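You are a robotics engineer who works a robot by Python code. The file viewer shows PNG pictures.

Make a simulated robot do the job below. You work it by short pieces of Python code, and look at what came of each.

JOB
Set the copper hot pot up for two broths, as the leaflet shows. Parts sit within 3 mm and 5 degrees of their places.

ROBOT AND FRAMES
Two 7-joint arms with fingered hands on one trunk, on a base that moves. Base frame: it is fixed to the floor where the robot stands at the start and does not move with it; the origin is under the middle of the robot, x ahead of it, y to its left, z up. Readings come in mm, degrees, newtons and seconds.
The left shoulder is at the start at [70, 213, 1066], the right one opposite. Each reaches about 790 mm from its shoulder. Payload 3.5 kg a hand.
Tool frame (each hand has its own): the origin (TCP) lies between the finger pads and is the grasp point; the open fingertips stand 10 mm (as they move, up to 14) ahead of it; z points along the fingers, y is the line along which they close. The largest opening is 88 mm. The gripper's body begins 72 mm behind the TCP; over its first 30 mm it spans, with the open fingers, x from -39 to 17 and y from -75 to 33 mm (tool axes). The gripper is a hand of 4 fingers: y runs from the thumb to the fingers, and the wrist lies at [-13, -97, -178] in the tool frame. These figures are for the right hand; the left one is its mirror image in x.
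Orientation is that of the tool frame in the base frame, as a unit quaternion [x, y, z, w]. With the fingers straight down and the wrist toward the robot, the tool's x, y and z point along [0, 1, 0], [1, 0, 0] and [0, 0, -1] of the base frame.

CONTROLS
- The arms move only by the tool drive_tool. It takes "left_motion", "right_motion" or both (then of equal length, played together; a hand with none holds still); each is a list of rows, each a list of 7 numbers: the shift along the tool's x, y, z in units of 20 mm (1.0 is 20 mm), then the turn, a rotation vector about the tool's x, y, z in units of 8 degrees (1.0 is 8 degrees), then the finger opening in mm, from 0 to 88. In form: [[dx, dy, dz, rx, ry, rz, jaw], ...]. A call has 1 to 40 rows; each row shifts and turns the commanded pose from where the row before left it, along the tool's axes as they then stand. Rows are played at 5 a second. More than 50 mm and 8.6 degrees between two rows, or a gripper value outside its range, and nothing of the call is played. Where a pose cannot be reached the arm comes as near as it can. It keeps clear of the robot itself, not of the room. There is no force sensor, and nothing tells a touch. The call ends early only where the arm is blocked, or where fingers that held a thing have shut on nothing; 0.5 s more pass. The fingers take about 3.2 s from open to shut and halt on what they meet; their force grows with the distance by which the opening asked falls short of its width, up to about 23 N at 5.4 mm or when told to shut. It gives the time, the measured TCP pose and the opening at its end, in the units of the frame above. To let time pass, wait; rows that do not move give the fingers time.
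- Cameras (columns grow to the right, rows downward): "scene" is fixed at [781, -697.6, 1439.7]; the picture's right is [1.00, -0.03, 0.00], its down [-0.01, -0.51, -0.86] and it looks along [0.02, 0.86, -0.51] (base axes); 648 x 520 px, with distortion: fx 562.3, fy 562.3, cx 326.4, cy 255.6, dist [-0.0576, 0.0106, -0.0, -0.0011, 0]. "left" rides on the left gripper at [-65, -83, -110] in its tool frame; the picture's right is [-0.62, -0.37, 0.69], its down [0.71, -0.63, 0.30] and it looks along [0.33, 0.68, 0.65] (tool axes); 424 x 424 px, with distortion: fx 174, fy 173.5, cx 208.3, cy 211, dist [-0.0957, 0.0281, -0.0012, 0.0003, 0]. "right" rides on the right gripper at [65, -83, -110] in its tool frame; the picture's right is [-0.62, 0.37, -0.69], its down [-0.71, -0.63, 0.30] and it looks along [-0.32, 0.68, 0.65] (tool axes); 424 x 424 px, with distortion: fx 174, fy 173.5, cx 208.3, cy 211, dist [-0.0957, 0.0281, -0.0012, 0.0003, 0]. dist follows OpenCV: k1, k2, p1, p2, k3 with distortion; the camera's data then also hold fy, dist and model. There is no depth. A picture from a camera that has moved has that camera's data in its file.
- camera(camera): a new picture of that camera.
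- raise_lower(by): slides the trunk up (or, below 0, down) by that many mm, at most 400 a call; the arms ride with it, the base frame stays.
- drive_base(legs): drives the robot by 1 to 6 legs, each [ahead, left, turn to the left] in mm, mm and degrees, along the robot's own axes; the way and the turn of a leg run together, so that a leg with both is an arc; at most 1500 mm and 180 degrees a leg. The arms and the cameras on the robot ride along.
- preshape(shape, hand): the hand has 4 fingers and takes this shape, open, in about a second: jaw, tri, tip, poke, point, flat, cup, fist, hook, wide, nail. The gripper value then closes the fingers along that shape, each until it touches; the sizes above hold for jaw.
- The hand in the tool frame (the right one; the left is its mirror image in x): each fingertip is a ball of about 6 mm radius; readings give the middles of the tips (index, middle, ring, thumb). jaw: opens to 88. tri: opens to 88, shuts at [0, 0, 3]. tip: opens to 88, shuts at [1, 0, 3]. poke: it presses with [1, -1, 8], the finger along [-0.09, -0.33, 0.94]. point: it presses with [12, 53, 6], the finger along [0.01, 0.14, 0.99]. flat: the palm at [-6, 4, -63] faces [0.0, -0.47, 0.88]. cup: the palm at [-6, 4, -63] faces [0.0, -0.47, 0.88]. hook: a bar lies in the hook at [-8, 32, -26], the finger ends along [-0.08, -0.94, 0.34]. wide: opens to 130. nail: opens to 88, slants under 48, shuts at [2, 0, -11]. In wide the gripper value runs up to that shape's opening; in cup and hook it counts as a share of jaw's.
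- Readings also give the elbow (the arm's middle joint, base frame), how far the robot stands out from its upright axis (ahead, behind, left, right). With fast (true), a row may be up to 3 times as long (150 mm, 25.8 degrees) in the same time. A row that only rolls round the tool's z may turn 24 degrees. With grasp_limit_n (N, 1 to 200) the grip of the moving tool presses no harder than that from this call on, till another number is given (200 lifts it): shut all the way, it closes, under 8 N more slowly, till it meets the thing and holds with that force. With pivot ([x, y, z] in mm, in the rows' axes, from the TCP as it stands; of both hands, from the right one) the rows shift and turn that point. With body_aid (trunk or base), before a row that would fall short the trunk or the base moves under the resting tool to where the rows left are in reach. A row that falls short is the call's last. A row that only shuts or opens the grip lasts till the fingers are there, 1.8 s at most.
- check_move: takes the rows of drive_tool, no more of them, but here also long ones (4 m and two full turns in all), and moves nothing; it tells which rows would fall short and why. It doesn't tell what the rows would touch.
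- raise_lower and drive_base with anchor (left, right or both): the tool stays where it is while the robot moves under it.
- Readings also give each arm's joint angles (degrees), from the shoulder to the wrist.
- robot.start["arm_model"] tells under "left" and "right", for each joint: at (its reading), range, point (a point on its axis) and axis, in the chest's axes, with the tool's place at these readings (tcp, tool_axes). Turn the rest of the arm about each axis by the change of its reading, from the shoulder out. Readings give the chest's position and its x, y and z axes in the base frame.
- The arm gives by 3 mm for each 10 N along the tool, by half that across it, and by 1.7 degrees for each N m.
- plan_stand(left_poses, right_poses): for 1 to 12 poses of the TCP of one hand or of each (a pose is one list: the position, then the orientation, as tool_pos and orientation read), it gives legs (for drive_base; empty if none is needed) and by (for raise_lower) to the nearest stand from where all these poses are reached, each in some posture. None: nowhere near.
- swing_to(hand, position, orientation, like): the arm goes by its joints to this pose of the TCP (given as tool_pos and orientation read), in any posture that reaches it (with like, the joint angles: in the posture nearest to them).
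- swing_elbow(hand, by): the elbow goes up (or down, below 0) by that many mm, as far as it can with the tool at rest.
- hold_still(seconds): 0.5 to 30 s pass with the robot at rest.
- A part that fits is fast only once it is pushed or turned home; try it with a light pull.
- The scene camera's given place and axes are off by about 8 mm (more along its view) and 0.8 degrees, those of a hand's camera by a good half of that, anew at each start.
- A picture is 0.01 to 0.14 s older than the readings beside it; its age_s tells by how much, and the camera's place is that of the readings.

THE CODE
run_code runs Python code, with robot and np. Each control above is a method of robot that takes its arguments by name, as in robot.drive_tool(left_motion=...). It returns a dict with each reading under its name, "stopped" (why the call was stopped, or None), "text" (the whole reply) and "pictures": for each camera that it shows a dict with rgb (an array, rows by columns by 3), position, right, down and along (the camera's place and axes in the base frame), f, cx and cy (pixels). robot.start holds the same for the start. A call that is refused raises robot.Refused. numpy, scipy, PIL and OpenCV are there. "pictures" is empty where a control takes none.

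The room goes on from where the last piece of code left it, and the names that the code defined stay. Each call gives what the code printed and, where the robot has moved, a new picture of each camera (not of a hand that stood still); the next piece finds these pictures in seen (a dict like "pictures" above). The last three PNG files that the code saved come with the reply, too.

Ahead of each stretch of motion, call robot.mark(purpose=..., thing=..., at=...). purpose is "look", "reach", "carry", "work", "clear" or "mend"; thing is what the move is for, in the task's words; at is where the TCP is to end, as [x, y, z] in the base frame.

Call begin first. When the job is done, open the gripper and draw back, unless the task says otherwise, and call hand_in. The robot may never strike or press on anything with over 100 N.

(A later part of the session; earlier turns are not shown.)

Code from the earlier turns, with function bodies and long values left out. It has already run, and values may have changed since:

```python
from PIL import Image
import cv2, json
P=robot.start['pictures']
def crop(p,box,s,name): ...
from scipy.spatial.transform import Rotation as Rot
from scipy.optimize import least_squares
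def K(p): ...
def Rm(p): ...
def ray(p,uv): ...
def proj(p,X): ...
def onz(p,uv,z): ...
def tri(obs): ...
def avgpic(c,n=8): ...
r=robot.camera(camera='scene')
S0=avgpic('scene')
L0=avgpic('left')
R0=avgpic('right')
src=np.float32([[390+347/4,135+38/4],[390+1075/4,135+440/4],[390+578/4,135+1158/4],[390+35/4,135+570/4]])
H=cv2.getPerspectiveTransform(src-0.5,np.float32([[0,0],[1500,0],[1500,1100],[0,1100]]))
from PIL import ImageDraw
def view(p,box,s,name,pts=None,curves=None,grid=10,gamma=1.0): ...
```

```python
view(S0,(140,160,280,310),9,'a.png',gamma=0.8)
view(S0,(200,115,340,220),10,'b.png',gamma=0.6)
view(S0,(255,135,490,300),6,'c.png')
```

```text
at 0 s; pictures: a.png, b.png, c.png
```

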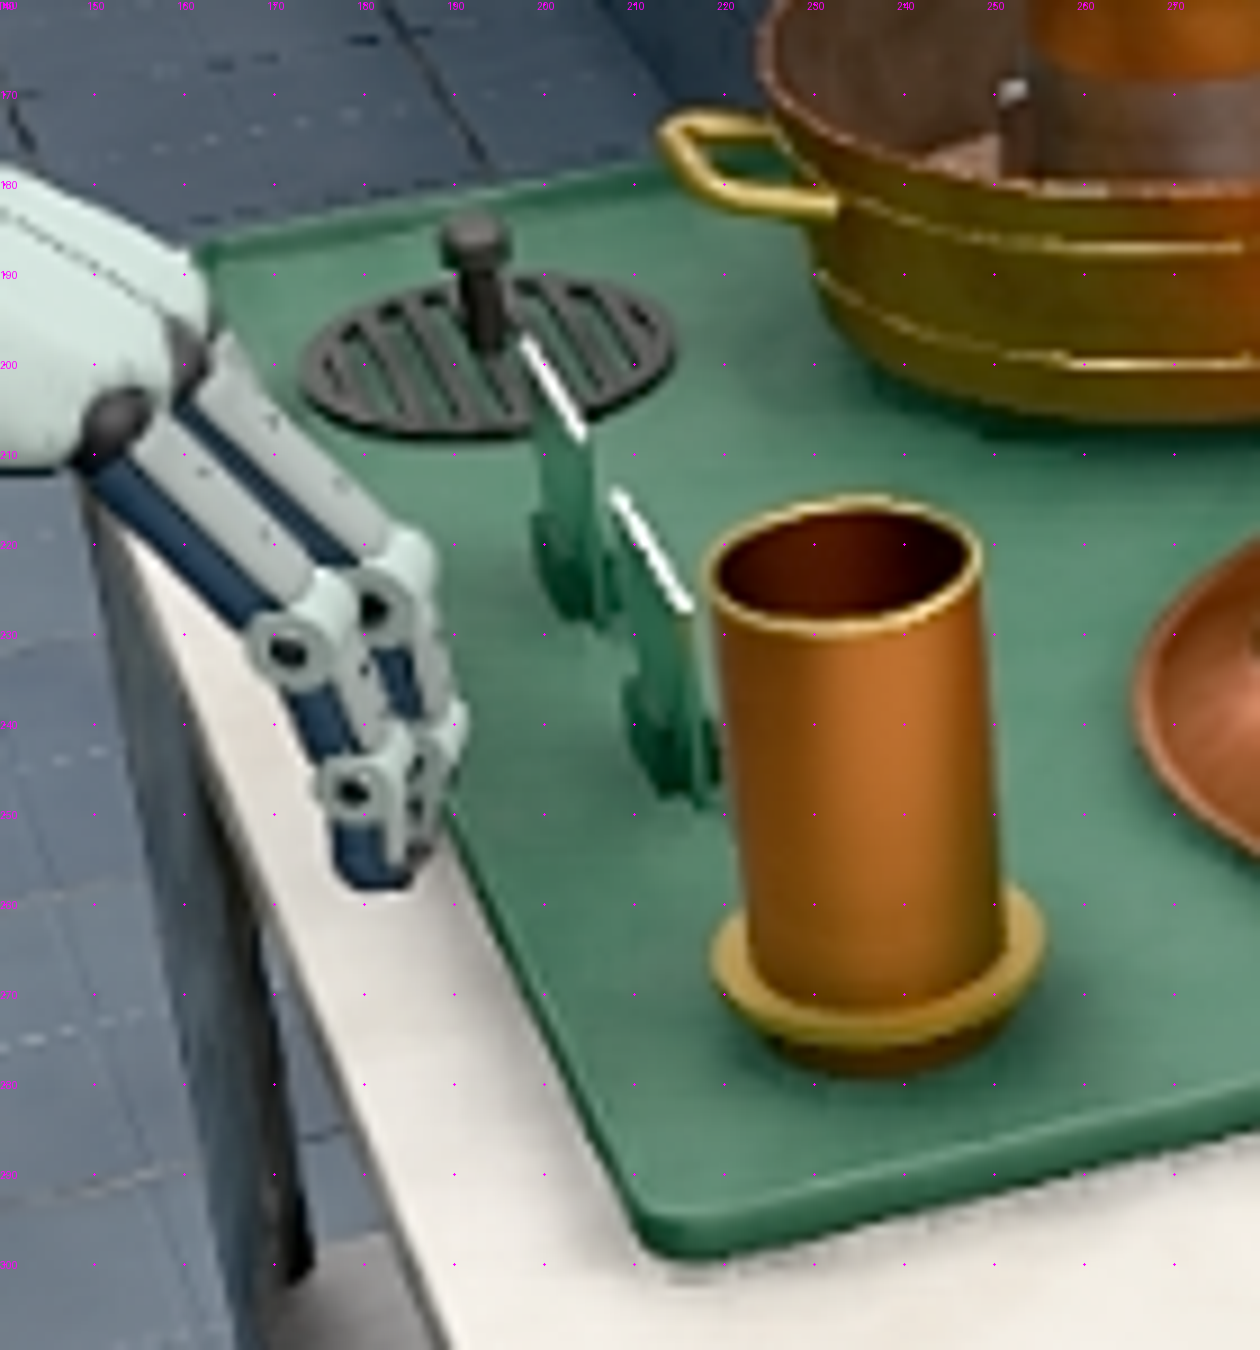

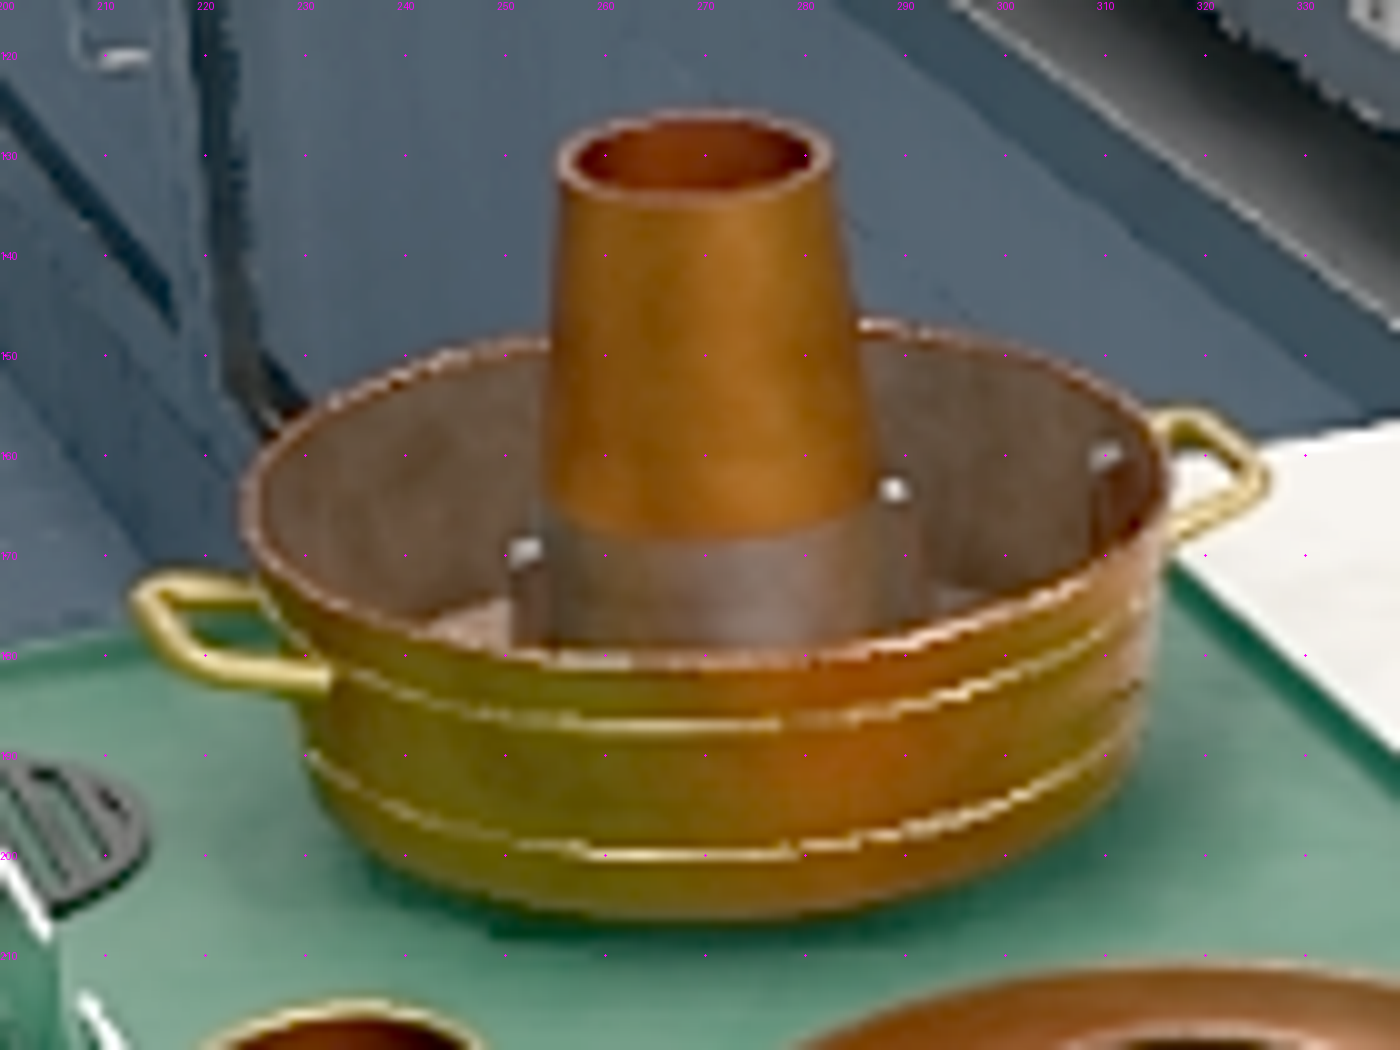

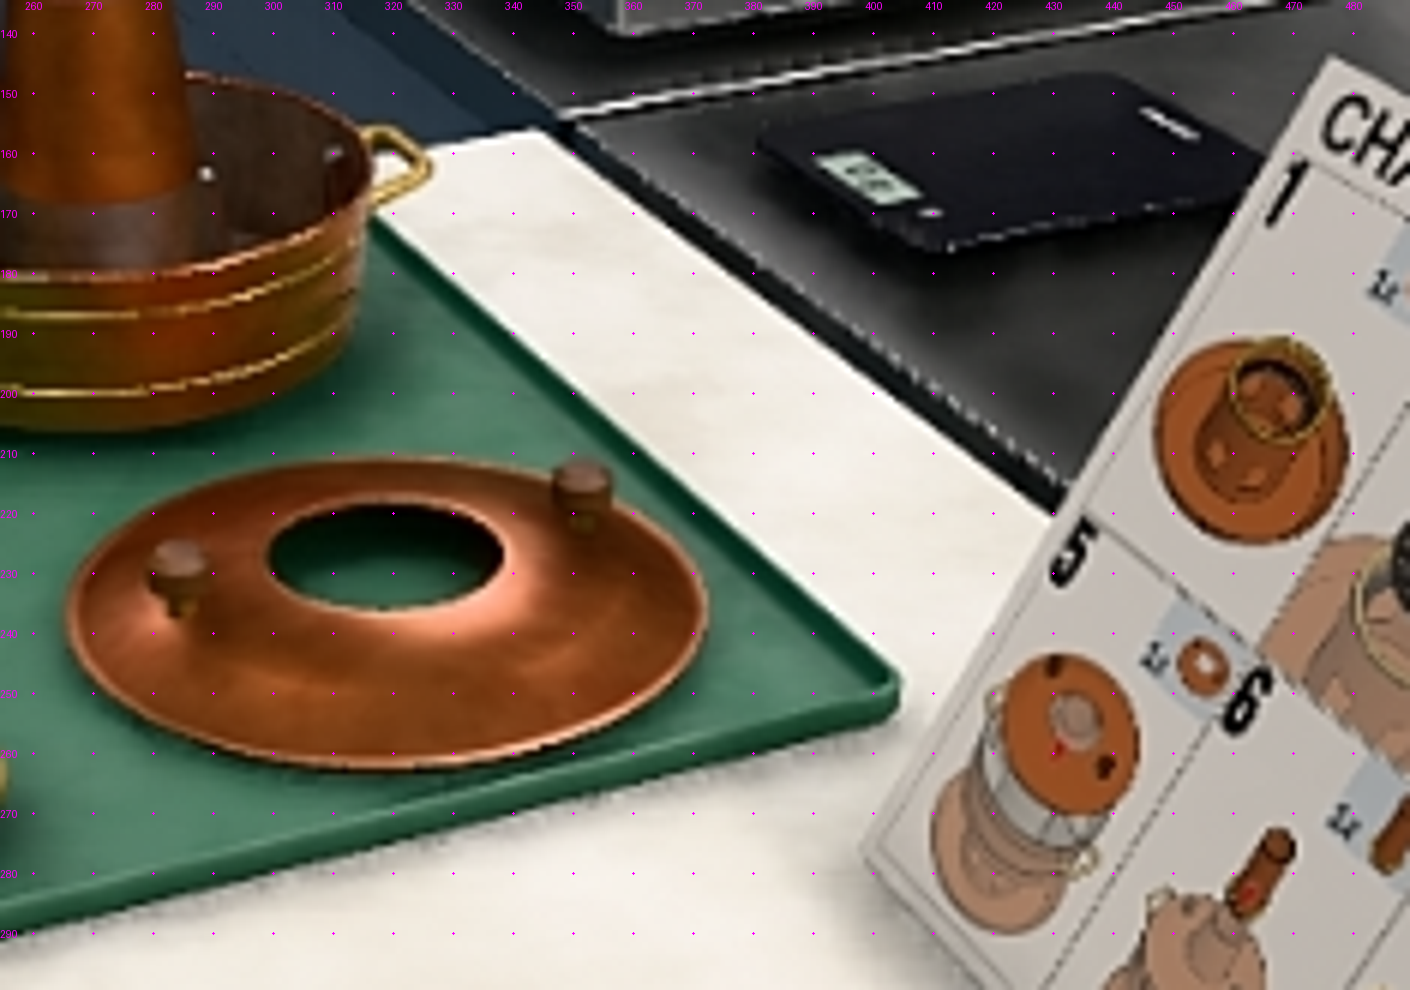

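```python
pts={
'grate_knob':[(S0,(192.3,185.0)),(L0,(209.2,322.8))],
'pipe_top':[(S0,(233.3,222.3)),(L0,(261.3,167.2))],
'lidknob1':[(S0,(284.2,226.8)),(L0,(228,194))],
'lidknob2':[(S0,(351.5,213.2)),(L0,(196.8,184))],
'lidhole':[(S0,(318.8,226.8)),(L0,(214.3,190.5))],
'divA1':[(S0,(215.7,227.2)),(L0,(259.5,218.8))],
'divA2':[(S0,(207.8,214.2)),(L0,(247.3,245.2))],
'divB1':[(S0,(204.2,208)),(L0,(240.2,259))],
'divB2':[(S0,(197.5,197)),(L0,(228.3,284))],
'trayc1':[(S0,(213,294)),(L0,(321.5,163)),(R0,(12,153))],
'trayc2':[(S0,(403.5,248.5)),(L0,(209.8,153)),(R0,(112,56.5))],
'leafBL':[(S0,(398.5,277)),(L0,(230,136.5)),(R0,(128,88.5))],
'leafTL':[(S0,(476.3,143.8)),(L0,(156.3,96))],
'leafabove':[(S0,(532.3,363)),(L0,(257,44.4)),(R0,(223.6,146.5))],
'leafgr':[(S0,(531.5,206)),(L0,(191.8,53.6)),(R0,(230.6,66.3))],
'leaf1':[(S0,(494,183)),(L0,(179.4,78.2)),(R0,(207.7,35.8))],
'basetop':[(S0,(391,359.5)),(L0,(302,27)),(R0,(207.5,171.8))],
}
T={}
for k,o in pts.items():
    X,e=tri(o);T[k]=X;print(k,X.round(1),e)
```

```text
grate_knob [465.1 658.6 843. ] [array([-1.4,  1.4]), array([-1.8, -0.8])]
pipe_top [623.9 280.8 929.3] [array([-1.1,  1.2]), array([-1.4, -0.4])]
lidknob1 [717.3 395.9 857.3] [array([-0.6,  0.9]), array([-0.7, -0.2])]
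lidknob2 [871.8 463.7 858. ] [array([ 0.3, -0.5]), array([0.3, 0.1])]
lidhole [794.7 430.  839.5] [array([-0.1,  0.3]), array([-0.2, -0. ])]
divA1 [570.7 370.2 871.6] [array([-1.2,  1.2]), array([-1.5, -0.5])]
divA2 [543.5 433.8 870.7] [array([-1.4,  1.3]), array([-1.7, -0.6])]
divB1 [530.  469.  869.2] [array([-1.2,  1.2]), array([-1.5, -0.6])]
divB2 [503.2 532.8 867.2] [array([-1.3,  1.3]), array([-1.7, -0.7])]
trayc1 [589.6 181.7 828. ] [array([-0.4,  1.5]), array([-2.5, -1.7]), array([-4.5,  1. ])]
trayc2 [979.9 350.  827. ] [array([ 1.2, -0. ]), array([ 1. , -0.4]), array([-1.3, -1.8])]
leafBL [954.6 252.6 817.3] [array([ 0.5, -0.1]), array([ 0.5, -0.1]), array([-0.3, -0.6])]
leafTL [1093.8  311.  1082.9] [array([ 0.6, -2.8]), array([1.4, 0.6])]
leafabove [1106.8  -76.1  879. ] [array([ 1., -2.]), array([1. , 0.7]), array([ 0.4, -0. ])]
leafgr [1139.6  114.3 1046. ] [array([ 1.2, -2.3]), array([1.8, 0.7]), array([ 0.3, -1. ])]
leaf1 [1105.   209.5 1045.1] [array([ 1.1, -2.1]), array([1.7, 0.5]), array([ 0.1, -1.3])]
basetop [888.9 -87.3 900.7] [array([-1.1, -1.1]), array([-1.3,  2.6]), array([1.5, 1.2])]
at 0 s; pictures: none, as the robot has not moved
```

```python
th=np.radians(23.3); U=np.array([np.cos(th),np.sin(th),0]); V=np.array([-np.sin(th),np.cos(th),0]); Z=np.array([0,0,1.])
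uv_=lambda X:np.round([X@U,X@V,X[2]],1)
for p,q in [(L0,(228.5,406)),(L0,(339,189)),(L0,(356,149)),(R0,(0,185.5)),(R0,(205,259)),(S0,(190,309)),(S0,(153,218)),(S0,(271,519)),(S0,(344,155.5)),(S0,(647,465)),(S0,(545,519))]:
    X=onz(p,q,812);print(X.round(),uv_(X))
print('robot base corner')
for z in (150,200,250,300,350):
    print(z,[onz(S0,q,z).round()[:2] for q in [(0,471),(47,471),(83,493),(92,519)]])
def circ(c,r,n=90):
    a=np.linspace(0,2*np.pi,n); return np.array(c)+r*np.c_[np.cos(a),np.sin(a),0*a]
def fitc(p,uvs,z):
    X=onz(p,np.array(uvs,float),z)[:,:2]
    s=np.linalg.lstsq(np.c_[2*X,np.ones(len(X))],(X**2).sum(1),rcond=None)[0]
    r=np.sqrt(s[2]+s[0]**2+s[1]**2); return s[:2].round(1),round(r,1),np.round(np.linalg.norm(X-s[:2],axis=1)-r,1)
for z in (880,890,900,910):
    print(z,fitc(S0,[(224.3,165),(230,175),(245,179.3),(260,180.6),(290,178),(305,173.5),(315.5,162),(310,153.5),(287,146.8),(244,150.2),(230,156.5)],z)[:2], [onz(S0,q,z-12).round() for q in [(216.3,177),(323,159.3)]])
for z in (970,980,990,1000):
    print(z,fitc(S0,[(255.3,130.5),(262,134.3),(270,134.8),(278,133.3),(282.7,129.8),(277,126.3),(269,125.6),(260,127)],z)[:2])
for k in T: print(k,uv_(T[k]))
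view(R0,(0,150,424,424),3,'a.png',grid=20); view(L0,(200,0,424,424),3,'b.png',grid=20); view(S0,(0,200,324,520),4,'c.png',grid=20,gamma=.7)
```

```text
[295. 715. 812.] [553.7 540.  812. ]
[515. 206. 812.] [554.7 -15.1 812. ]
[555. 117. 812.] [ 555.8 -111.7  812. ]
[551. 150. 812.] [565.3 -80.7 812. ]
[ 729. -262.  812.] [ 566.  -529.6  812. ]
[548. 161. 812.] [567.5 -68.7 812. ]
[389. 541. 812.] [571.3 343.  812. ]
[ 725. -278.  812.] [ 555.9 -541.6  812. ]
[881. 951. 812.] [1185.7  524.9  812. ]
[1232. -217.  812.] [1045.2 -686.7  812. ]
[1062. -290.  812.] [ 861.1 -686.6  812. ]
robot base corner
150 [array([-93., 321.]), array([ 39., 320.]), array([163., 249.]), array([212., 172.])]
200 [array([-59., 281.]), array([ 68., 281.]), array([187., 212.]), array([234., 138.])]
250 [array([-25., 242.]), array([ 97., 241.]), array([211., 176.]), array([256., 105.])]
300 [array([  9., 202.]), array([126., 202.]), array([235., 139.]), array([278.,  71.])]
350 [array([ 43., 163.]), array([154., 162.]), array([259., 102.]), array([300.,  37.])]
880 (array([668.8, 727. ]), np.float64(124.1)) [array([534., 660., 868.]), array([813., 776., 868.])]
890 (array([670.8, 701.6]), np.float64(121.9)) [array([538., 636., 878.]), array([812., 750., 878.])]
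900 (array([672.8, 676.1]), np.float64(119.7)) [array([542., 612., 888.]), array([811., 725., 888.])]
910 (array([674.8, 650.7]), np.float64(117.5)) [array([547., 589., 898.]), array([811., 699., 898.])]
970 (array([671. , 725.3]), np.float64(36.5))
980 (array([673.4, 695.1]), np.float64(35.8))
990 (array([675.7, 664.8]), np.float64(35.0))
1000 (array([678. , 634.5]), np.float64(34.2))
grate_knob [687.6 420.9 843. ]
pipe_top [684.1  11.1 929.3]
lidknob1 [815.4  79.9 857.3]
lidknob2 [984.1  81.1 858. ]
lidhole [900.   80.6 839.5]
divA1 [670.6 114.3 871.6]
divA2 [670.8 183.4 870.7]
divB1 [672.3 221.2 869.2]
divB2 [672.9 290.3 867.2]
trayc1 [613.3 -66.4 828. ]
trayc2 [1038.4  -66.2  827. ]
leafBL [ 976.6 -145.6  817.3]
leafTL [1127.6 -147.  1082.9]
leafabove [ 986.4 -507.6  879. ]
leafgr [1091.8 -345.8 1046. ]
leaf1 [1097.7 -244.7 1045.1]
basetop [ 781.9 -431.8  900.7]
at 0 s; pictures: a.png, b.png, c.png
```

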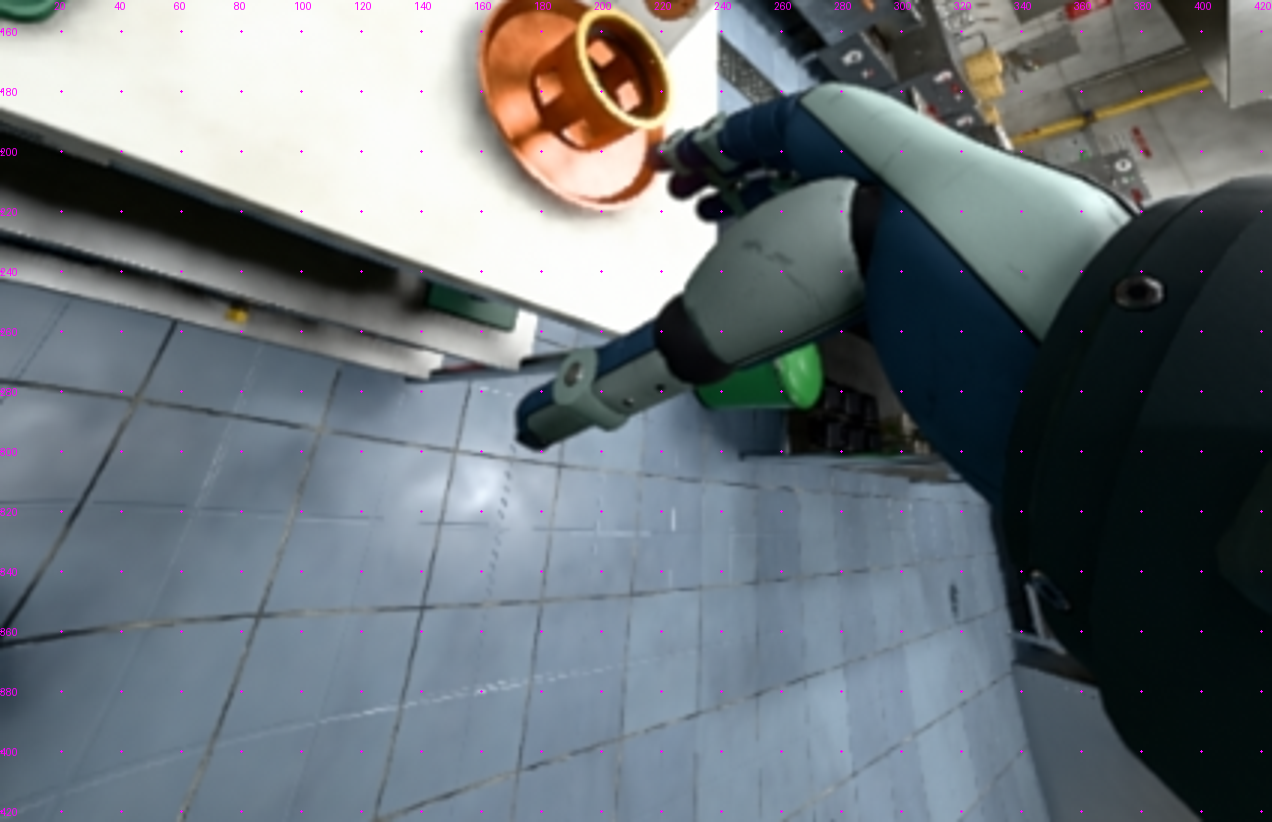

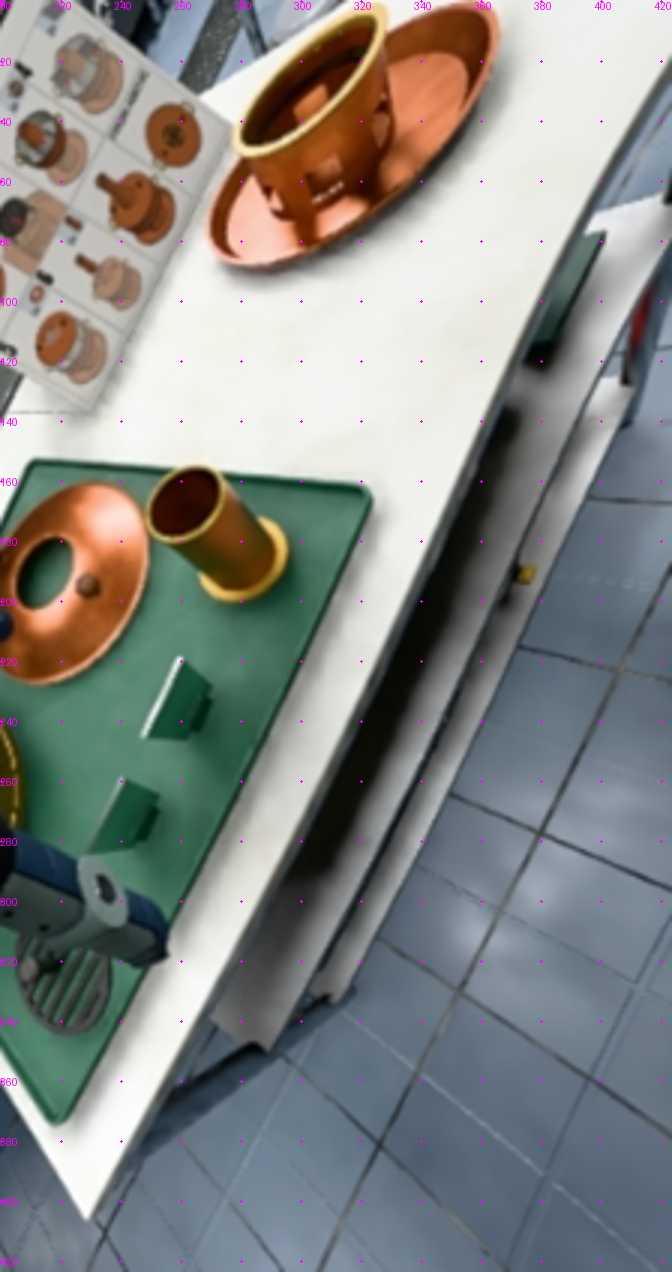

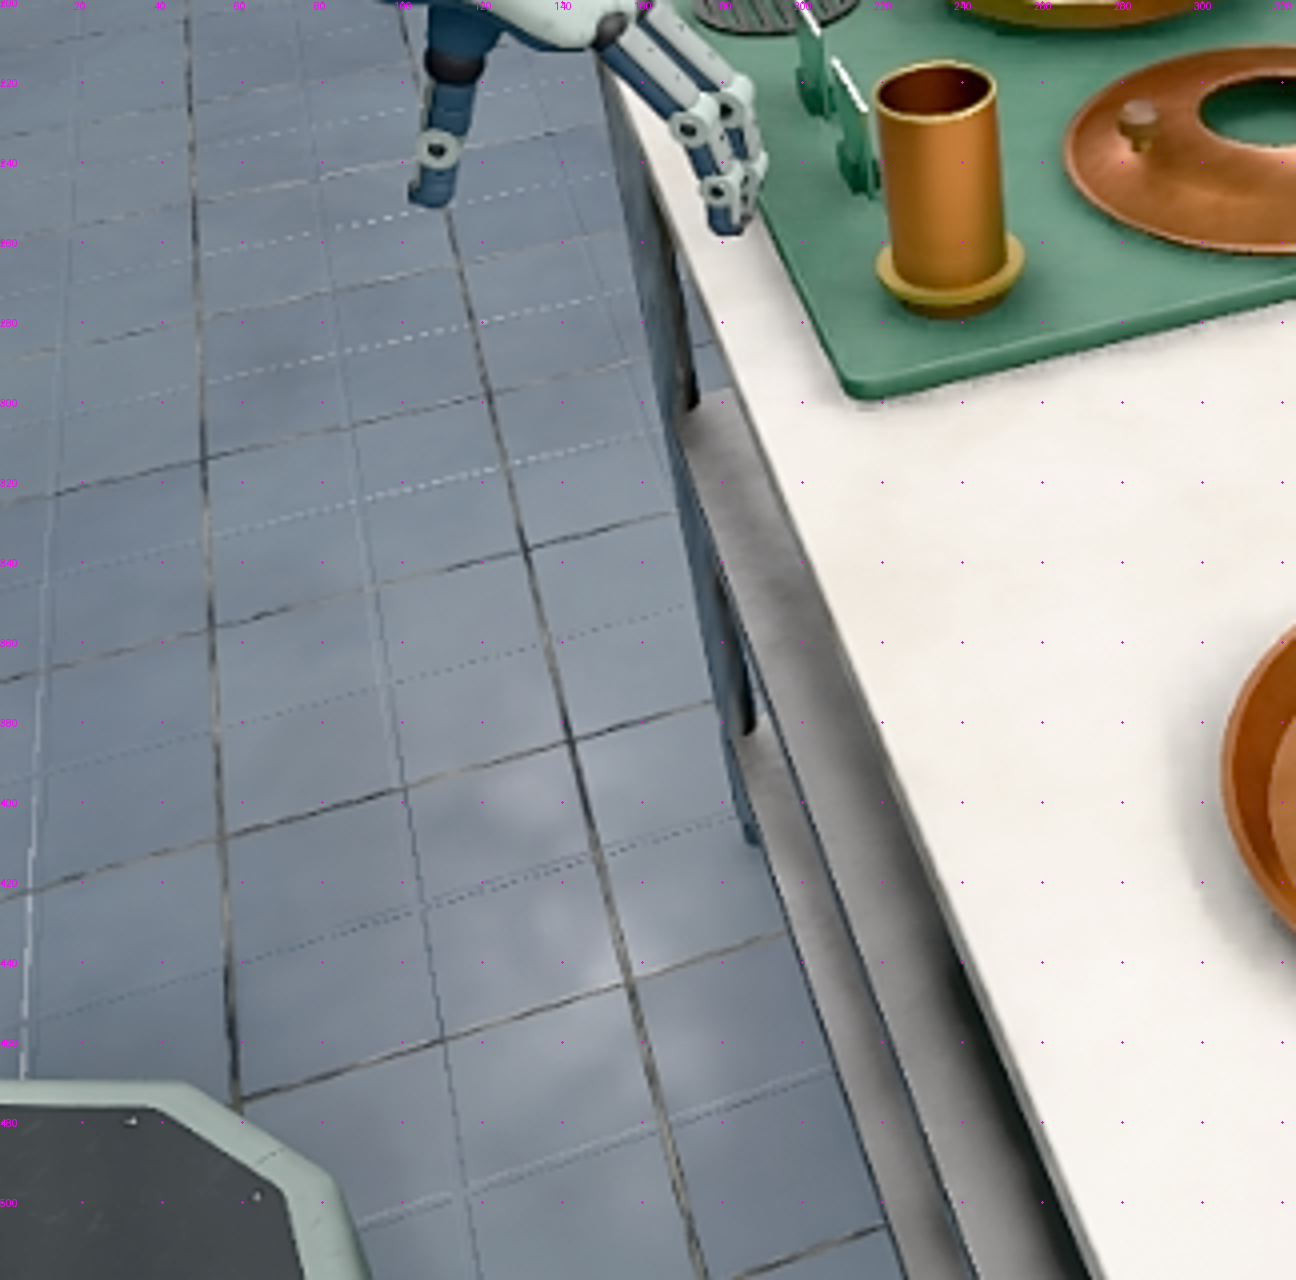

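```python
AM=robot.start['arm_model']
def fk(h,q):
    m=AM[h]; R=np.eye(3); t=np.zeros(3); P=[]
    for i in range(7):
        p=np.array(m['point'][i]); a=np.array(m['axis'][i]); a=a/np.linalg.norm(a)
        P.append(R@p+t)
        Ri=Rot.from_rotvec(a*np.radians(q[i]-m['at'][i])).as_matrix()
        t=t+R@(p-Ri@p); R=R@Ri
    return R@np.array(m['tcp'])+t, R@np.array(m['tool_axes']).T, P
def Rz(d): return Rot.from_euler('z',d,degrees=True).as_matrix()
RD=np.array([[0,1,0],[1,0,0],[0,0,-1.]])
def ori(yaw,pitch=0,roll=0): # pitch>0: fingers point forward
    return Rz(yaw)@Rot.from_euler('y',-pitch,degrees=True).as_matrix()@Rot.from_euler('x',roll,degrees=True).as_matrix()@RD
def quat(R): return Rot.from_matrix(R).as_quat().tolist()
def ik(h,pos,R,stand,q0=None):
    x,y,hd,zc=stand
    p=Rz(-hd)@(np.array(pos)-[x,y,zc])-[2.8,0,0]; Rl=Rz(-hd)@R
    m=AM[h]; lo,hi=np.array(m['range']).T; q0=np.array(m['at'] if q0 is None else q0); q0=np.clip(q0,lo+3,hi-3)
    def f(q):
        a,b,_=fk(h,q); return np.r_[a-p,Rot.from_matrix(b@Rl.T).as_rotvec()*200,(q-q0)*0.01]
    s=least_squares(f,q0,bounds=(lo+2,hi-2)); P=fk(h,s.x)[2]
    return s.x,np.linalg.norm(s.fun[:6]),Rz(hd)@P[3]+[x,y,zc]
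B=np.array([889,-87,0.]); hv=np.array([np.cos(np.radians(108)),np.sin(np.radians(108)),0])
tg=[('grate',[465,659,838],60),('gratepl',B+[0,0,905],-30),('pot',[674,670,960],60),('potpl',B+[0,0,1040],-35),('potpl up',B+[0,0,1090],-35),
('divB',[516,501,860],23),('far',B-85*hv+[0,0,960],18),('far up',B-85*hv+[0,0,1050],18),('divA',[557,402,860],23),('near',B+80*hv+[0,0,960],18),
('lid',[717,396,848],23),('lidup',B+84*hv+[0,0,1140],-72),('lidpl',B+84*hv+[0,0,1015],-72),('pipe',[624,281,910],23),('pipeup',B+[0,0,1190],-20)]
for stand in [(281,-59,-15,1216),(281,-70,-10,1200)]:
    q=None;print(stand)
    for n,p,y in tg:
        q,e,el=ik('left',p,ori(y),stand,q); print(n,q.round(),round(e,1),el.round())
    print(ik('right',[705,-275,1000],ori(0),stand))
print(robot.plan_stand(left_poses=[list(map(float,p))+quat(ori(y)) for n,p,y in tg if n not in('potpl','near','pipe')])['text'])
```

```text
(281, -59, -15, 1216)
grate [143.  83. -94.  73. -43.  18.   2.] 0.0 [ 482.  414. 1226.]
gratepl [115. -21. -20.  89. -24.  12.   8.] 0.0 [ 630.  -33. 1312.]
pot [130.  58. -73.  67. -30.  -3.  23.] 0.0 [ 574.  356. 1296.]
potpl [134. -21. -23.  93. -37.  -1.   4.] 0.0 [ 589.  -21. 1391.]
potpl up [140. -20. -23.  92. -39.  -8.   6.] 0.0 [ 572.  -13. 1413.]
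divB [115.  72. -76. 101. -79.  25. -50.] 0.0 [ 537.  391. 1238.]
far [112. -21.  19.  59.  44. -21.  30.] 0.0 [ 625.  -50. 1292.]
far up [123. -20.  21.  61.  45. -29.  26.] 0.0 [ 608.  -41. 1344.]
divA [123.  63. -71. 125. -74.  33. -65.] 0.0 [ 564.  371. 1268.]
near [131. -21.  -4. 105.  11.  -0.  48.] 0.0 [ 593.  -31. 1376.]
lid [114.  38. -48. 110. -41.  35. -17.] 0.0 [ 653.  268. 1286.]
lidup [137.  -4. -37.  80. -75. -22. -24.] 0.0 [ 611.   69. 1417.]
lidpl [123.  -5. -36.  86. -68.  -9. -37.] 0.0 [ 649.   52. 1360.]
pipe [106.  26. -61. 142. -82.  44. -46.] 21.0 [ 680.  213. 1272.]
pipeup [152. -21. -19.  88. -32. -24.  21.] 0.0 [ 527.   -6. 1449.]
(array([136.78421883,  16.2690018 ,  33.86576881, 125.95240738,
        29.11926385,  18.92713718,  -9.84217762]), np.float64(0.003721140923475554), array([ 480.05923745, -403.22430525, 1409.97811784]))
(281, -70, -10, 1200)
grate [150.  76. -91.  76. -37.  13.  -5.] 0.0 [ 455.  413. 1238.]
gratepl [118. -21. -14.  86. -22.   7.   5.] 0.0 [ 622.  -16. 1306.]
pot [133.  54. -65.  66. -22.  -9.  17.] 0.0 [ 545.  357. 1295.]
potpl [135. -20. -16.  89. -34.  -6.   3.] 0.0 [ 580.   -4. 1381.]
potpl up [141. -19. -16.  87. -36. -13.   5.] 0.0 [ 564.    4. 1401.]
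divB [123.  64. -78. 104. -74.  21. -49.] 0.0 [ 521.  385. 1252.]
far [107. -21.  34.  46.  58. -16.  12.] 0.0 [ 624.  -38. 1255.]
far up [117. -21.  35.  46.  62. -25.   7.] 0.0 [ 610.  -36. 1302.]
divA [135.  57. -72. 127. -62.  30. -63.] 0.0 [ 531.  368. 1293.]
near [133. -21.   1. 101.  13.  -3.  44.] 0.0 [ 583.  -16. 1368.]
lid [119.  35. -44. 110. -34.  30. -17.] 0.0 [ 623.  275. 1295.]
lidup [138.  -1. -25.  74. -69. -30. -23.] 0.0 [ 599.   96. 1403.]
lidpl [126.  -4. -27.  81. -63. -16. -36.] 0.0 [ 633.   76. 1353.]
pipe [104.  12. -66. 142. -82.  41. -35.] 18.8 [ 672.  165. 1260.]
pipeup [151. -21. -15.  81. -32. -28.  22.] 0.0 [ 523.    2. 1431.]
(array([141.71575705,  19.96160959,  32.43085793, 130.74425963,
        32.36965187,  18.52549482,  -5.77713713]), np.float64(0.003779054503290016), array([ 485.99631192, -410.72236298, 1407.36757781]))
legs: [[300.0, 0.0, 0.0], [0.0, 0.0, -30.0]]
by: 200.0
at 0 s; pictures: scene
```

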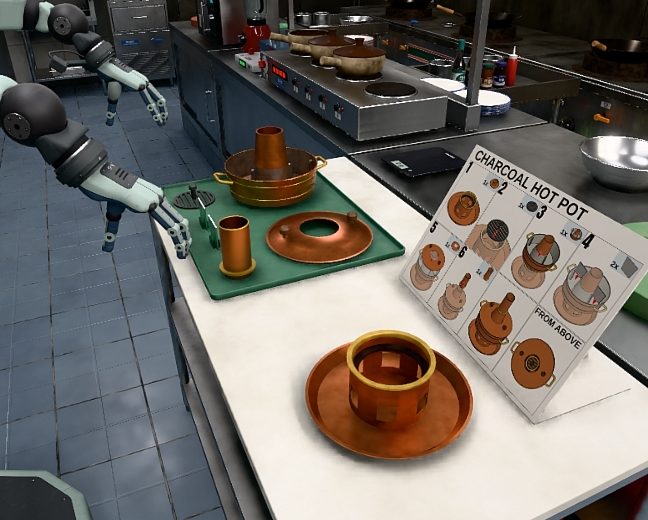

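```python
def ikm(h,pos,R,stand,q0=None):
    x,y,hd,zc=stand
    p=Rz(-hd)@(np.array(pos)-[x,y,zc])-[2.8,0,0]; Rl=Rz(-hd)@R
    m=AM[h]; lo,hi=np.array(m['range']).T; q0=np.array(m['at'] if q0 is None else q0); q0=np.clip(q0,lo+3,hi-3)
    def f(q):
        a,b,_=fk(h,q); mg=np.minimum(q-lo,hi-q); return np.r_[a-p,Rot.from_matrix(b@Rl.T).as_rotvec()*200,np.exp(-mg/15)]
    s=least_squares(f,q0,bounds=(lo,hi),max_nfev=60); P=fk(h,s.x)[2]
    return s.x,np.linalg.norm(s.fun[:6]),Rz(hd)@P[3]+[x,y,zc],np.minimum(s.x-lo,hi-s.x).min()
tg=[('grate',[465,659,838],35),('gratepl',B+[0,0,905],30),('pot',[674,670,960],60),('potpl',B+[0,0,1040],-35),
('divB',[516,501,860],23),('far',B-85*hv+[0,0,960],18),('far up',B-85*hv+[0,0,1050],18),('divA',[557,402,860],23),('near',B+80*hv+[0,0,960],18),
('lid',[717,396,848],23),('lidup',B+84*hv+[0,0,1140],-72),('lidpl',B+84*hv+[0,0,1015],-72),('pipe',[624,281,915],-30),('pipe2',[624,281,915],80),('pipeup',B+[0,0,1190],-30)]
for stand in [(270,-50,-28,1246),(262,-30,-32,1266)]:
    q=None;print(stand,uv_(np.r_[stand[:2],0]))
    for n,p,y in tg:
        q,e,el,mg=ikm('left',p,ori(y),stand,q); print(n,q.round(),round(e,1),el.round(),round(mg))
    print(ikm('right',[690,-275,1000],ori(0),stand))
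```

```text
(270, -50, -28, 1246) [ 228.2 -152.7    0. ]
grate [ 128.  120. -123.   19.  -57.   39.   27.] 0.0 [ 417.  387. 1154.] 17
gratepl [ 170.  147.   -8.  121.   -4.   68. -106.] 141.5 [490. 252. 996.] 0
pot [101. 124.  80.  53.  50.  15. -78.] 0.0 [ 431.  400. 1214.] 23
potpl [118.  51.  55. 102.  47.  10. -48.] 0.0 [ 696.  205. 1330.] 37
divB [ 54. 117.  13.  95. -52.   7. -62.] 0.0 [ 449.  397. 1298.] 30
far [104.   7.  45.  65.  66.   6.  16.] 0.0 [ 694.  -17. 1297.] 18
far up [122.   0.  28.  74.  56. -13.  24.] 0.0 [ 657.  -29. 1381.] 23
divA [ 39.  18. -45. 120.   3. 104.  87.] 0.0 [ 618.  128. 1019.] 11
near [127.  12.   9. 110.  38.  13.  37.] 0.0 [ 675.   38. 1398.] 34
lid [125.  63. -56. 106. -40.  33. -27.] 0.0 [ 647.  300. 1298.] 38
lidup [148.  13. -34.  97. -53. -28. -44.] 0.0 [ 619.   96. 1474.] 22
lidpl [135.  24. -22. 100. -37. -17. -60.] 0.0 [ 671.  123. 1417.] 35
pipe [ 149.   62.  -89.  127.  -67.    3. -100.] 0.0 [ 610.  320. 1343.] 17
pipe2 [170.  87. -68. 144. -84. 111. -77.] 13.9 [ 575.  363. 1233.] 0
pipeup [143.  40.  46.  96.  55. -10. -38.] 0.0 [ 651.  187. 1426.] 27
(array([120.16871751,  11.41702566,  49.94612998, 113.06673197,
        35.45128085,  19.04596547, -21.78478858]), np.float64(0.005812898635493867), array([ 443.98076646, -426.1422049 , 1378.28734911]), np.float64(30.933268027057153))
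(262, -30, -32, 1266) [ 228.8 -131.2    0. ]
grate [ 129.  124. -122.   20.  -55.   40.   26.] 0.0 [ 423.  392. 1162.] 18
gratepl [ 170.  147.   -7.  118.   -5.   68. -104.] 136.1 [ 503.  256. 1016.] 0
pot [105. 130.  79.  56.  48.  18. -80.] 0.0 [ 425.  407. 1218.] 17
potpl [120.  51.  48. 102.  42.  11. -46.] 0.0 [ 702.  201. 1351.] 42
divB [ 20.  31. -34.  98.  -1. 102.  84.] 0.0 [ 572.  224. 1029.] 13
far [106.   3.  28.  66.  54.  -4.  26.] 0.0 [ 679.  -40. 1322.] 26
far up [119.   2.  25.  72.  55. -13.  26.] 0.0 [ 659.  -31. 1388.] 25
divA [ 39.  20. -38. 119.   4. 101.  83.] 0.0 [ 626.  133. 1043.] 14
near [123.  14.   8. 108.  38.  14.  39.] 0.0 [ 684.   36. 1402.] 36
lid [118.  67. -52. 104. -41.  36. -25.] 0.0 [ 659.  302. 1296.] 40
lidup [146.  14. -37.  98. -52. -24. -45.] 0.0 [ 628.   96. 1488.] 24
lidpl [133.  27. -23.  99. -37. -14. -61.] 0.0 [ 682.  126. 1425.] 37
pipe [ 149.   68.  -90.  126.  -69.    6. -101.] 0.0 [ 620.  332. 1340.] 15
pipe2 [110. 122.  13. 141. -56. 108. -84.] 0.0 [ 452.  400. 1189.] 3
pipeup [  53.   30.  147.  111.  -31.  115. -172.] 79.9 [ 694.  107. 1128.] 0
(array([113.26876661,  10.56424888,  52.61906786, 105.59397412,
        34.41287421,  18.18567915, -30.75038878]), np.float64(0.008020949703771993), array([ 424.10688846, -420.4376166 , 1366.9780051 ]), np.float64(33.564248877916945))
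at 0 s; pictures: none, as the robot has not moved
```

```python
from scipy.interpolate import PchipInterpolator
from scipy.spatial.transform import Slerp
ST=dict(robot.start); PICS=[]
def upd(r):
    global ST
    ST={**ST,**{k:v for k,v in r.items() if k!='pictures'}}
    if r.get('stopped'): print('STOPPED',r['stopped'])
    return r
def pose(h,st=None):
    st=st or ST
    return np.array(st[h+'_tool_pos'],float),Rot.from_quat(st[h+'_orientation']).as_matrix()
def snap(name,cams=('scene','left','right')):
    d={c:avgpic(c,3) for c in cams}
    for c in d: d[c]['cam']=c; d[c]['st']=dict(ST); d[c]['name']=name
    SN[name]=d; return d
SN={'s0':{'scene':S0,'left':L0,'right':R0}}
for c,p in SN['s0'].items(): p['cam']=c;p['st']=dict(ST);p['name']='s0'
def show(h='left'):
    p,R=pose(h); e=Rot.from_matrix(R@RD.T).as_euler('ZYX',degrees=True)
    print(h,p,'yaw,pitch,roll',(e*[1,-1,1]).round(2),'w',ST[h+'_gripper_width'],'q',ST[h+'_joint angles'],'t',ST['time_s'])
robot.mark(purpose='reach',thing='grate',at=[817,99,1276])
r=upd(robot.raise_lower(by=160))
r=upd(robot.drive_base(legs=[[272,-39,0],[0,0,-26]])); print(r['text'])
snap('s1');
```

```text
time_s: 6.2
left_tool_pos: [812.2, 96.9, 1275.8]
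left_orientation: [0.849, 0.529, -0.002, 0.0]
left_gripper_width: 87.8
left_shape: jaw
left_fingertips: [[-4.9, 48.6, 2.1], [9.7, 50.2, 3.0], [22.6, 50.2, 0.1], [0.2, -49.7, 0.6]]
left_joint angles: [169.8, -9.6, -54.8, 107.9, -52.0, -32.4, -6.0]
left_elbow: [476.9, 68.8, 1513.8]
right_tool_pos: [739.2, -343.4, 1244.7]
right_orientation: [0.849, 0.529, -0.002, 0.0]
right_gripper_width: 87.8
right_shape: jaw
right_fingertips: [[5.0, 48.3, 2.2], [-9.0, 50.2, 2.5], [-22.7, 50.3, -0.4], [0.1, -49.7, 0.2]]
right_joint angles: [153.5, 4.3, 41.3, 86.9, 44.6, -28.7, -7.3]
right_elbow: [371.6, -331.9, 1480.8]
trunk travel left (down, up): [-789.0, 51.0]
robot x, y, heading: [268.3, -42.7, -26.4]
stands out: [621.0, 265.0, 416.0, 282.0]
chest position: [270.1, -39.6, 1225.7]
chest axes: [[0.8975, -0.4411, -0.0022], [0.4411, 0.8975, -0.0012], [0.0025, 0.0001, 1.0]]
at 6 s; pictures: scene, right, left
```

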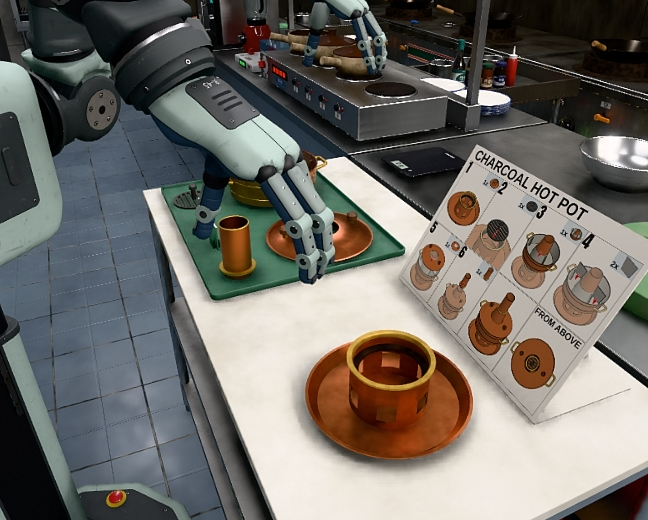

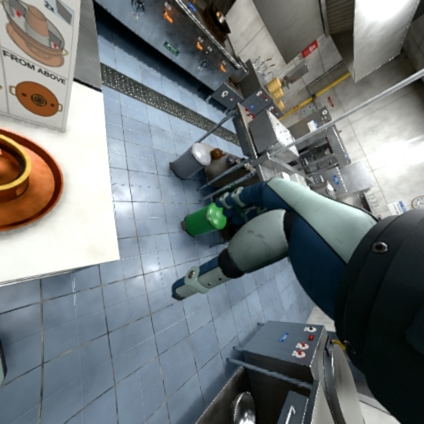

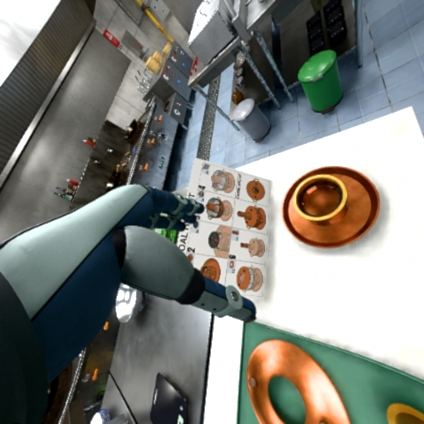

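```python
def path(p0,R0,wps,v=40,w=7.5,acc=12,n=None,blend=40):
    """wps: list of (pos,R). corner-rounded polyline with eased speed; returns list of (pos,R)"""
    Ps=np.array([p0]+[np.array(a,float) for a,b in wps]); Rs=Rot.from_matrix([R0]+[b for a,b in wps])
    seg=[max(np.linalg.norm(Ps[i+1]-Ps[i]),np.degrees((Rs[i+1]*Rs[i].inv()).magnitude())*v/w,1e-3) for i in range(len(Ps)-1)]
    s=np.r_[0,np.cumsum(seg)]; L=s[-1]; sl=Slerp(s,Rs)
    lin=lambda t:np.array([np.interp(t,s,Ps[:,k]) for k in range(3)])
    def P(t):
        for i in range(1,len(s)-1):
            b=min(blend,seg[i-1]/2,seg[i]/2)
            if abs(t-s[i])<b:
                u=(t-s[i]+b)/(2*b); return (1-u)**2*lin(s[i]-b)+2*u*(1-u)*Ps[i]+u*u*lin(s[i]+b)
        return lin(t)
    vm=min(v,np.sqrt(L*acc)); ta=vm/acc; Tt=L/vm+ta
    N=n or max(1,int(np.ceil(Tt)))
    out=[]
    for t in np.linspace(0,Tt,N+1)[1:]:
        d=0.5*acc*t*t if t<ta else (L-0.5*acc*(Tt-t)**2 if t>Tt-ta else 0.5*acc*ta*ta+vm*(t-ta))
        d=min(max(d,0),L); out.append((P(d),sl(d).as_matrix()))
    return out
def rows(p0,R0,pl,jaw):
    out=[]; js=np.broadcast_to(jaw,len(pl))
    for (p,R),j in zip(pl,js):
        out.append([*(R0.T@(p-p0)/20),*(Rot.from_matrix(R0.T@R).as_rotvec(degrees=True)/8),j]); p0,R0=p,R
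    return np.array(out,float).tolist()
def mk(h,wps,jaw,**k):
    p,R=pose(h); return rows(p,R,path(p,R,wps,**k),jaw)
ml=mk('left',[([560,470,1130],ori(25)),([465,659,940],ori(42)),([465,659,838],ori(42))],50)
mr=mk('right',[([680,-280,1000],ori(5))],87.8,n=len(ml))
print(len(ml)); print(robot.check_move(left_motion=ml,right_motion=mr))
```

```text
25
{'stopped': None, 'text': 'left hand would fall short: row 18, 19, 20 (row 18: joint 1, 3, 5 at its end (1 is at the shoulder); short by 11.0 mm and 1.0 degrees; another posture of the arm reaches the last pose; with body_aid the robot looks for a place from which the rows are in reach)\nleft fingertips at the last pose, as now bent (base frame): [[506.0, 689.0, 838.0], [497.0, 700.0, 837.0], [488.0, 710.0, 840.0], [429.0, 626.0, 838.0]]\nright fingertips at the last pose, as now bent (base frame): [[727.0, -272.0, 999.0], [730.0, -285.0, 998.0], [731.0, -299.0, 1001.0], [629.0, -285.0, 1000.0]]', 'left hand would fall short': 'row 18, 19, 20 (row 18: joint 1, 3, 5 at its end (1 is at the shoulder); short by 11.0 mm and 1.0 degrees; another posture of the arm reaches the last pose; with body_aid the robot looks for a place from which the rows are in reach)', 'left fingertips at the last pose, as now bent (base frame)': [[506.0, 689.0, 838.0], [497.0, 700.0, 837.0], [488.0, 710.0, 840.0], [429.0, 626.0, 838.0]], 'right fingertips at the last pose, as now bent (base frame)': [[727.0, -272.0, 999.0], [730.0, -285.0, 998.0], [731.0, -299.0, 1001.0], [629.0, -285.0, 1000.0]], 'pictures': {}}
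at 6 s; pictures: scene
```

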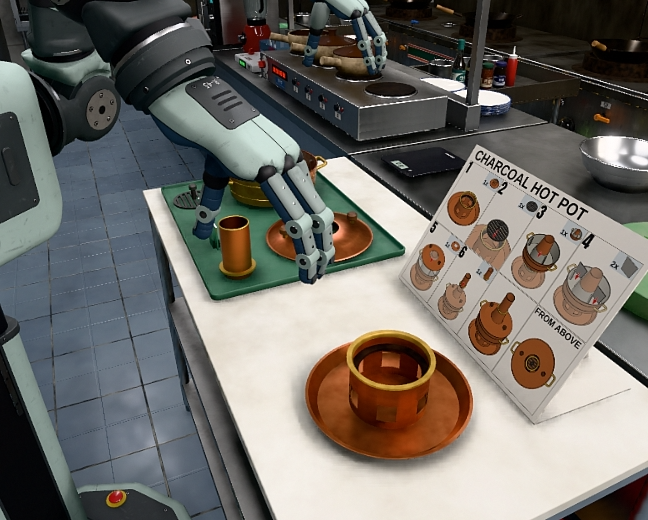

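```python
def chk(h,wps,**k):
    p,R=pose(h); m=rows(p,R,[(np.array(a,float),b) for a,b in wps],ST[h+'_gripper_width'] if ST[h+'_gripper_width']<88 else 88)
    t=robot.check_move(**{h+'_motion':m})['text']; return t.split('\n')[0]
for y in (42,50,58):
  for pt in (0,10):
    w=[([600,380,1090],ori(25,pt/2)),([465,659,915],ori(y,pt)),([465,659,838],ori(y,pt)),([465,659,915],ori(y,pt)),([600,380,1010],ori(y,pt)),([889,-87,980],ori(y-5,pt)),([889,-87,905],ori(y-5,pt))]
    print(y,pt,chk('left',w))
```

```text
42 0 left hand would fall short: row 5, 6, 7 (row 5: joint 4, 5 at its end (1 is at the shoulder); short by 13.0 mm and 0.0 degrees; another posture of the arm reaches the last pose; with body_aid the robot looks for a place from which the rows are in reach)
42 10 left hand would fall short: row 1, 2, 3, 5, 6, 7 (row 1: joint 4 at its end (1 is at the shoulder); short by 150.0 mm and 20.0 degrees; another posture of the arm reaches the last pose; with body_aid the robot looks for a place from which the rows are in reach)
50 0 left hand would fall short: row 5, 6, 7 (row 5: joint 4 at its end (1 is at the shoulder); short by 23.0 mm and 0.0 degrees; another posture of the arm reaches the last pose; with body_aid the robot looks for a place from which the rows are in reach)
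50 10 left hand would fall short: row 1, 2, 5, 6, 7 (row 1: joint 4 at its end (1 is at the shoulder); short by 150.0 mm and 20.0 degrees; another posture of the arm reaches the last pose; with body_aid the robot looks for a place from which the rows are in reach)
58 0 left hand would fall short: row 5, 6, 7 (row 5: joint 4 at its end (1 is at the shoulder); short by 30.0 mm and 0.0 degrees; another posture of the arm reaches the last pose; with body_aid the robot looks for a place from which the rows are in reach)
58 10 left hand would fall short: row 1, 2, 5, 6, 7 (row 1: joint 4 at its end (1 is at the shoulder); short by 150.0 mm and 20.0 degrees; another posture of the arm reaches the last pose; with body_aid the robot looks for a place from which the rows are in reach)
at 6 s; pictures: scene
```

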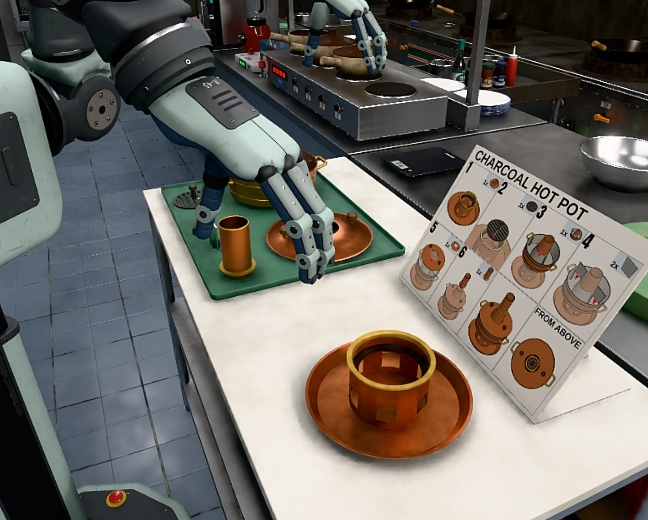

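```python
for y in (40,48):
    w=[([730,440,1110],ori(20)),([500,620,990],ori(y)),([465,659,915],ori(y)),([465,659,838],ori(y)),([465,659,950],ori(y)),([690,500,1000],ori(y)),([840,240,1000],ori(y)),([889,-87,970],ori(y-5)),([889,-87,905],ori(y-5))]
    print(y,chk('left',w))
```

```text
40 left hand would fall short: row 2, 3, 6, 7, 8, 9 (row 2: joint 3, 5 at its end (1 is at the shoulder); short by 7.0 mm and 0.0 degrees; another posture of the arm reaches the last pose; with body_aid the robot looks for a place from which the rows are in reach)
48 every row is in reach
at 6 s; pictures: scene
```

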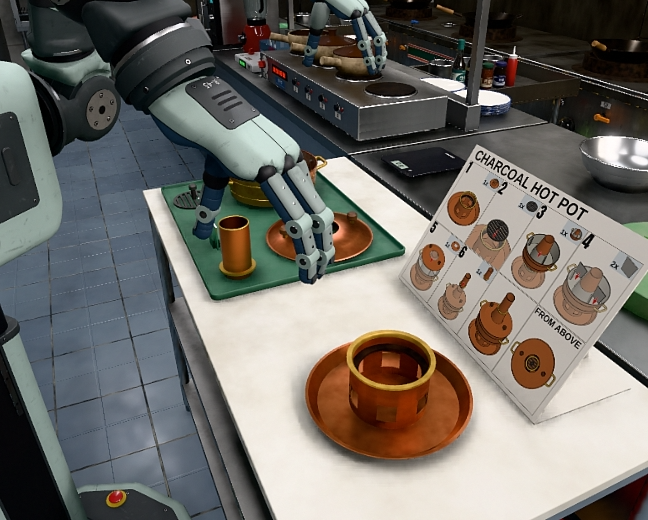

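```python
ml=mk('left',[([770,350,1160],ori(15)),([650,530,1070],ori(45))],50)
mr=mk('right',[([680,-280,1000],ori(5))],87.8,n=len(ml))
t=robot.check_move(left_motion=ml,right_motion=mr)['text'].split('\n')[0]; print(t)
if 'every row' in t:
    robot.mark(purpose='reach',thing='grate',at=[650,530,1070])
    r=upd(robot.drive_tool(left_motion=ml,right_motion=mr)); show(); show('right'); print(ST['chest position'],ST['robot x, y, heading']); snap('s2')
```

```text
every row is in reach
left [ 650.7  529.7 1071. ] yaw,pitch,roll [44.72 -0.    0.  ] w 49.4 q [150.3, 37.5, -107.3, 108.7, -51.7, 4.5, -4.6] t 10.8
right [ 679.3 -281.9  999.9] yaw,pitch,roll [ 4.78 -0.08 -0.08] w 87.8 q [132.1, 11.7, 36.4, 118.4, 20.4, 14.4, -24.4] t 10.8
[270.1, -39.1, 1226.1] [268.3, -42.7, -26.4]
at 11 s; pictures: scene, right, left
```

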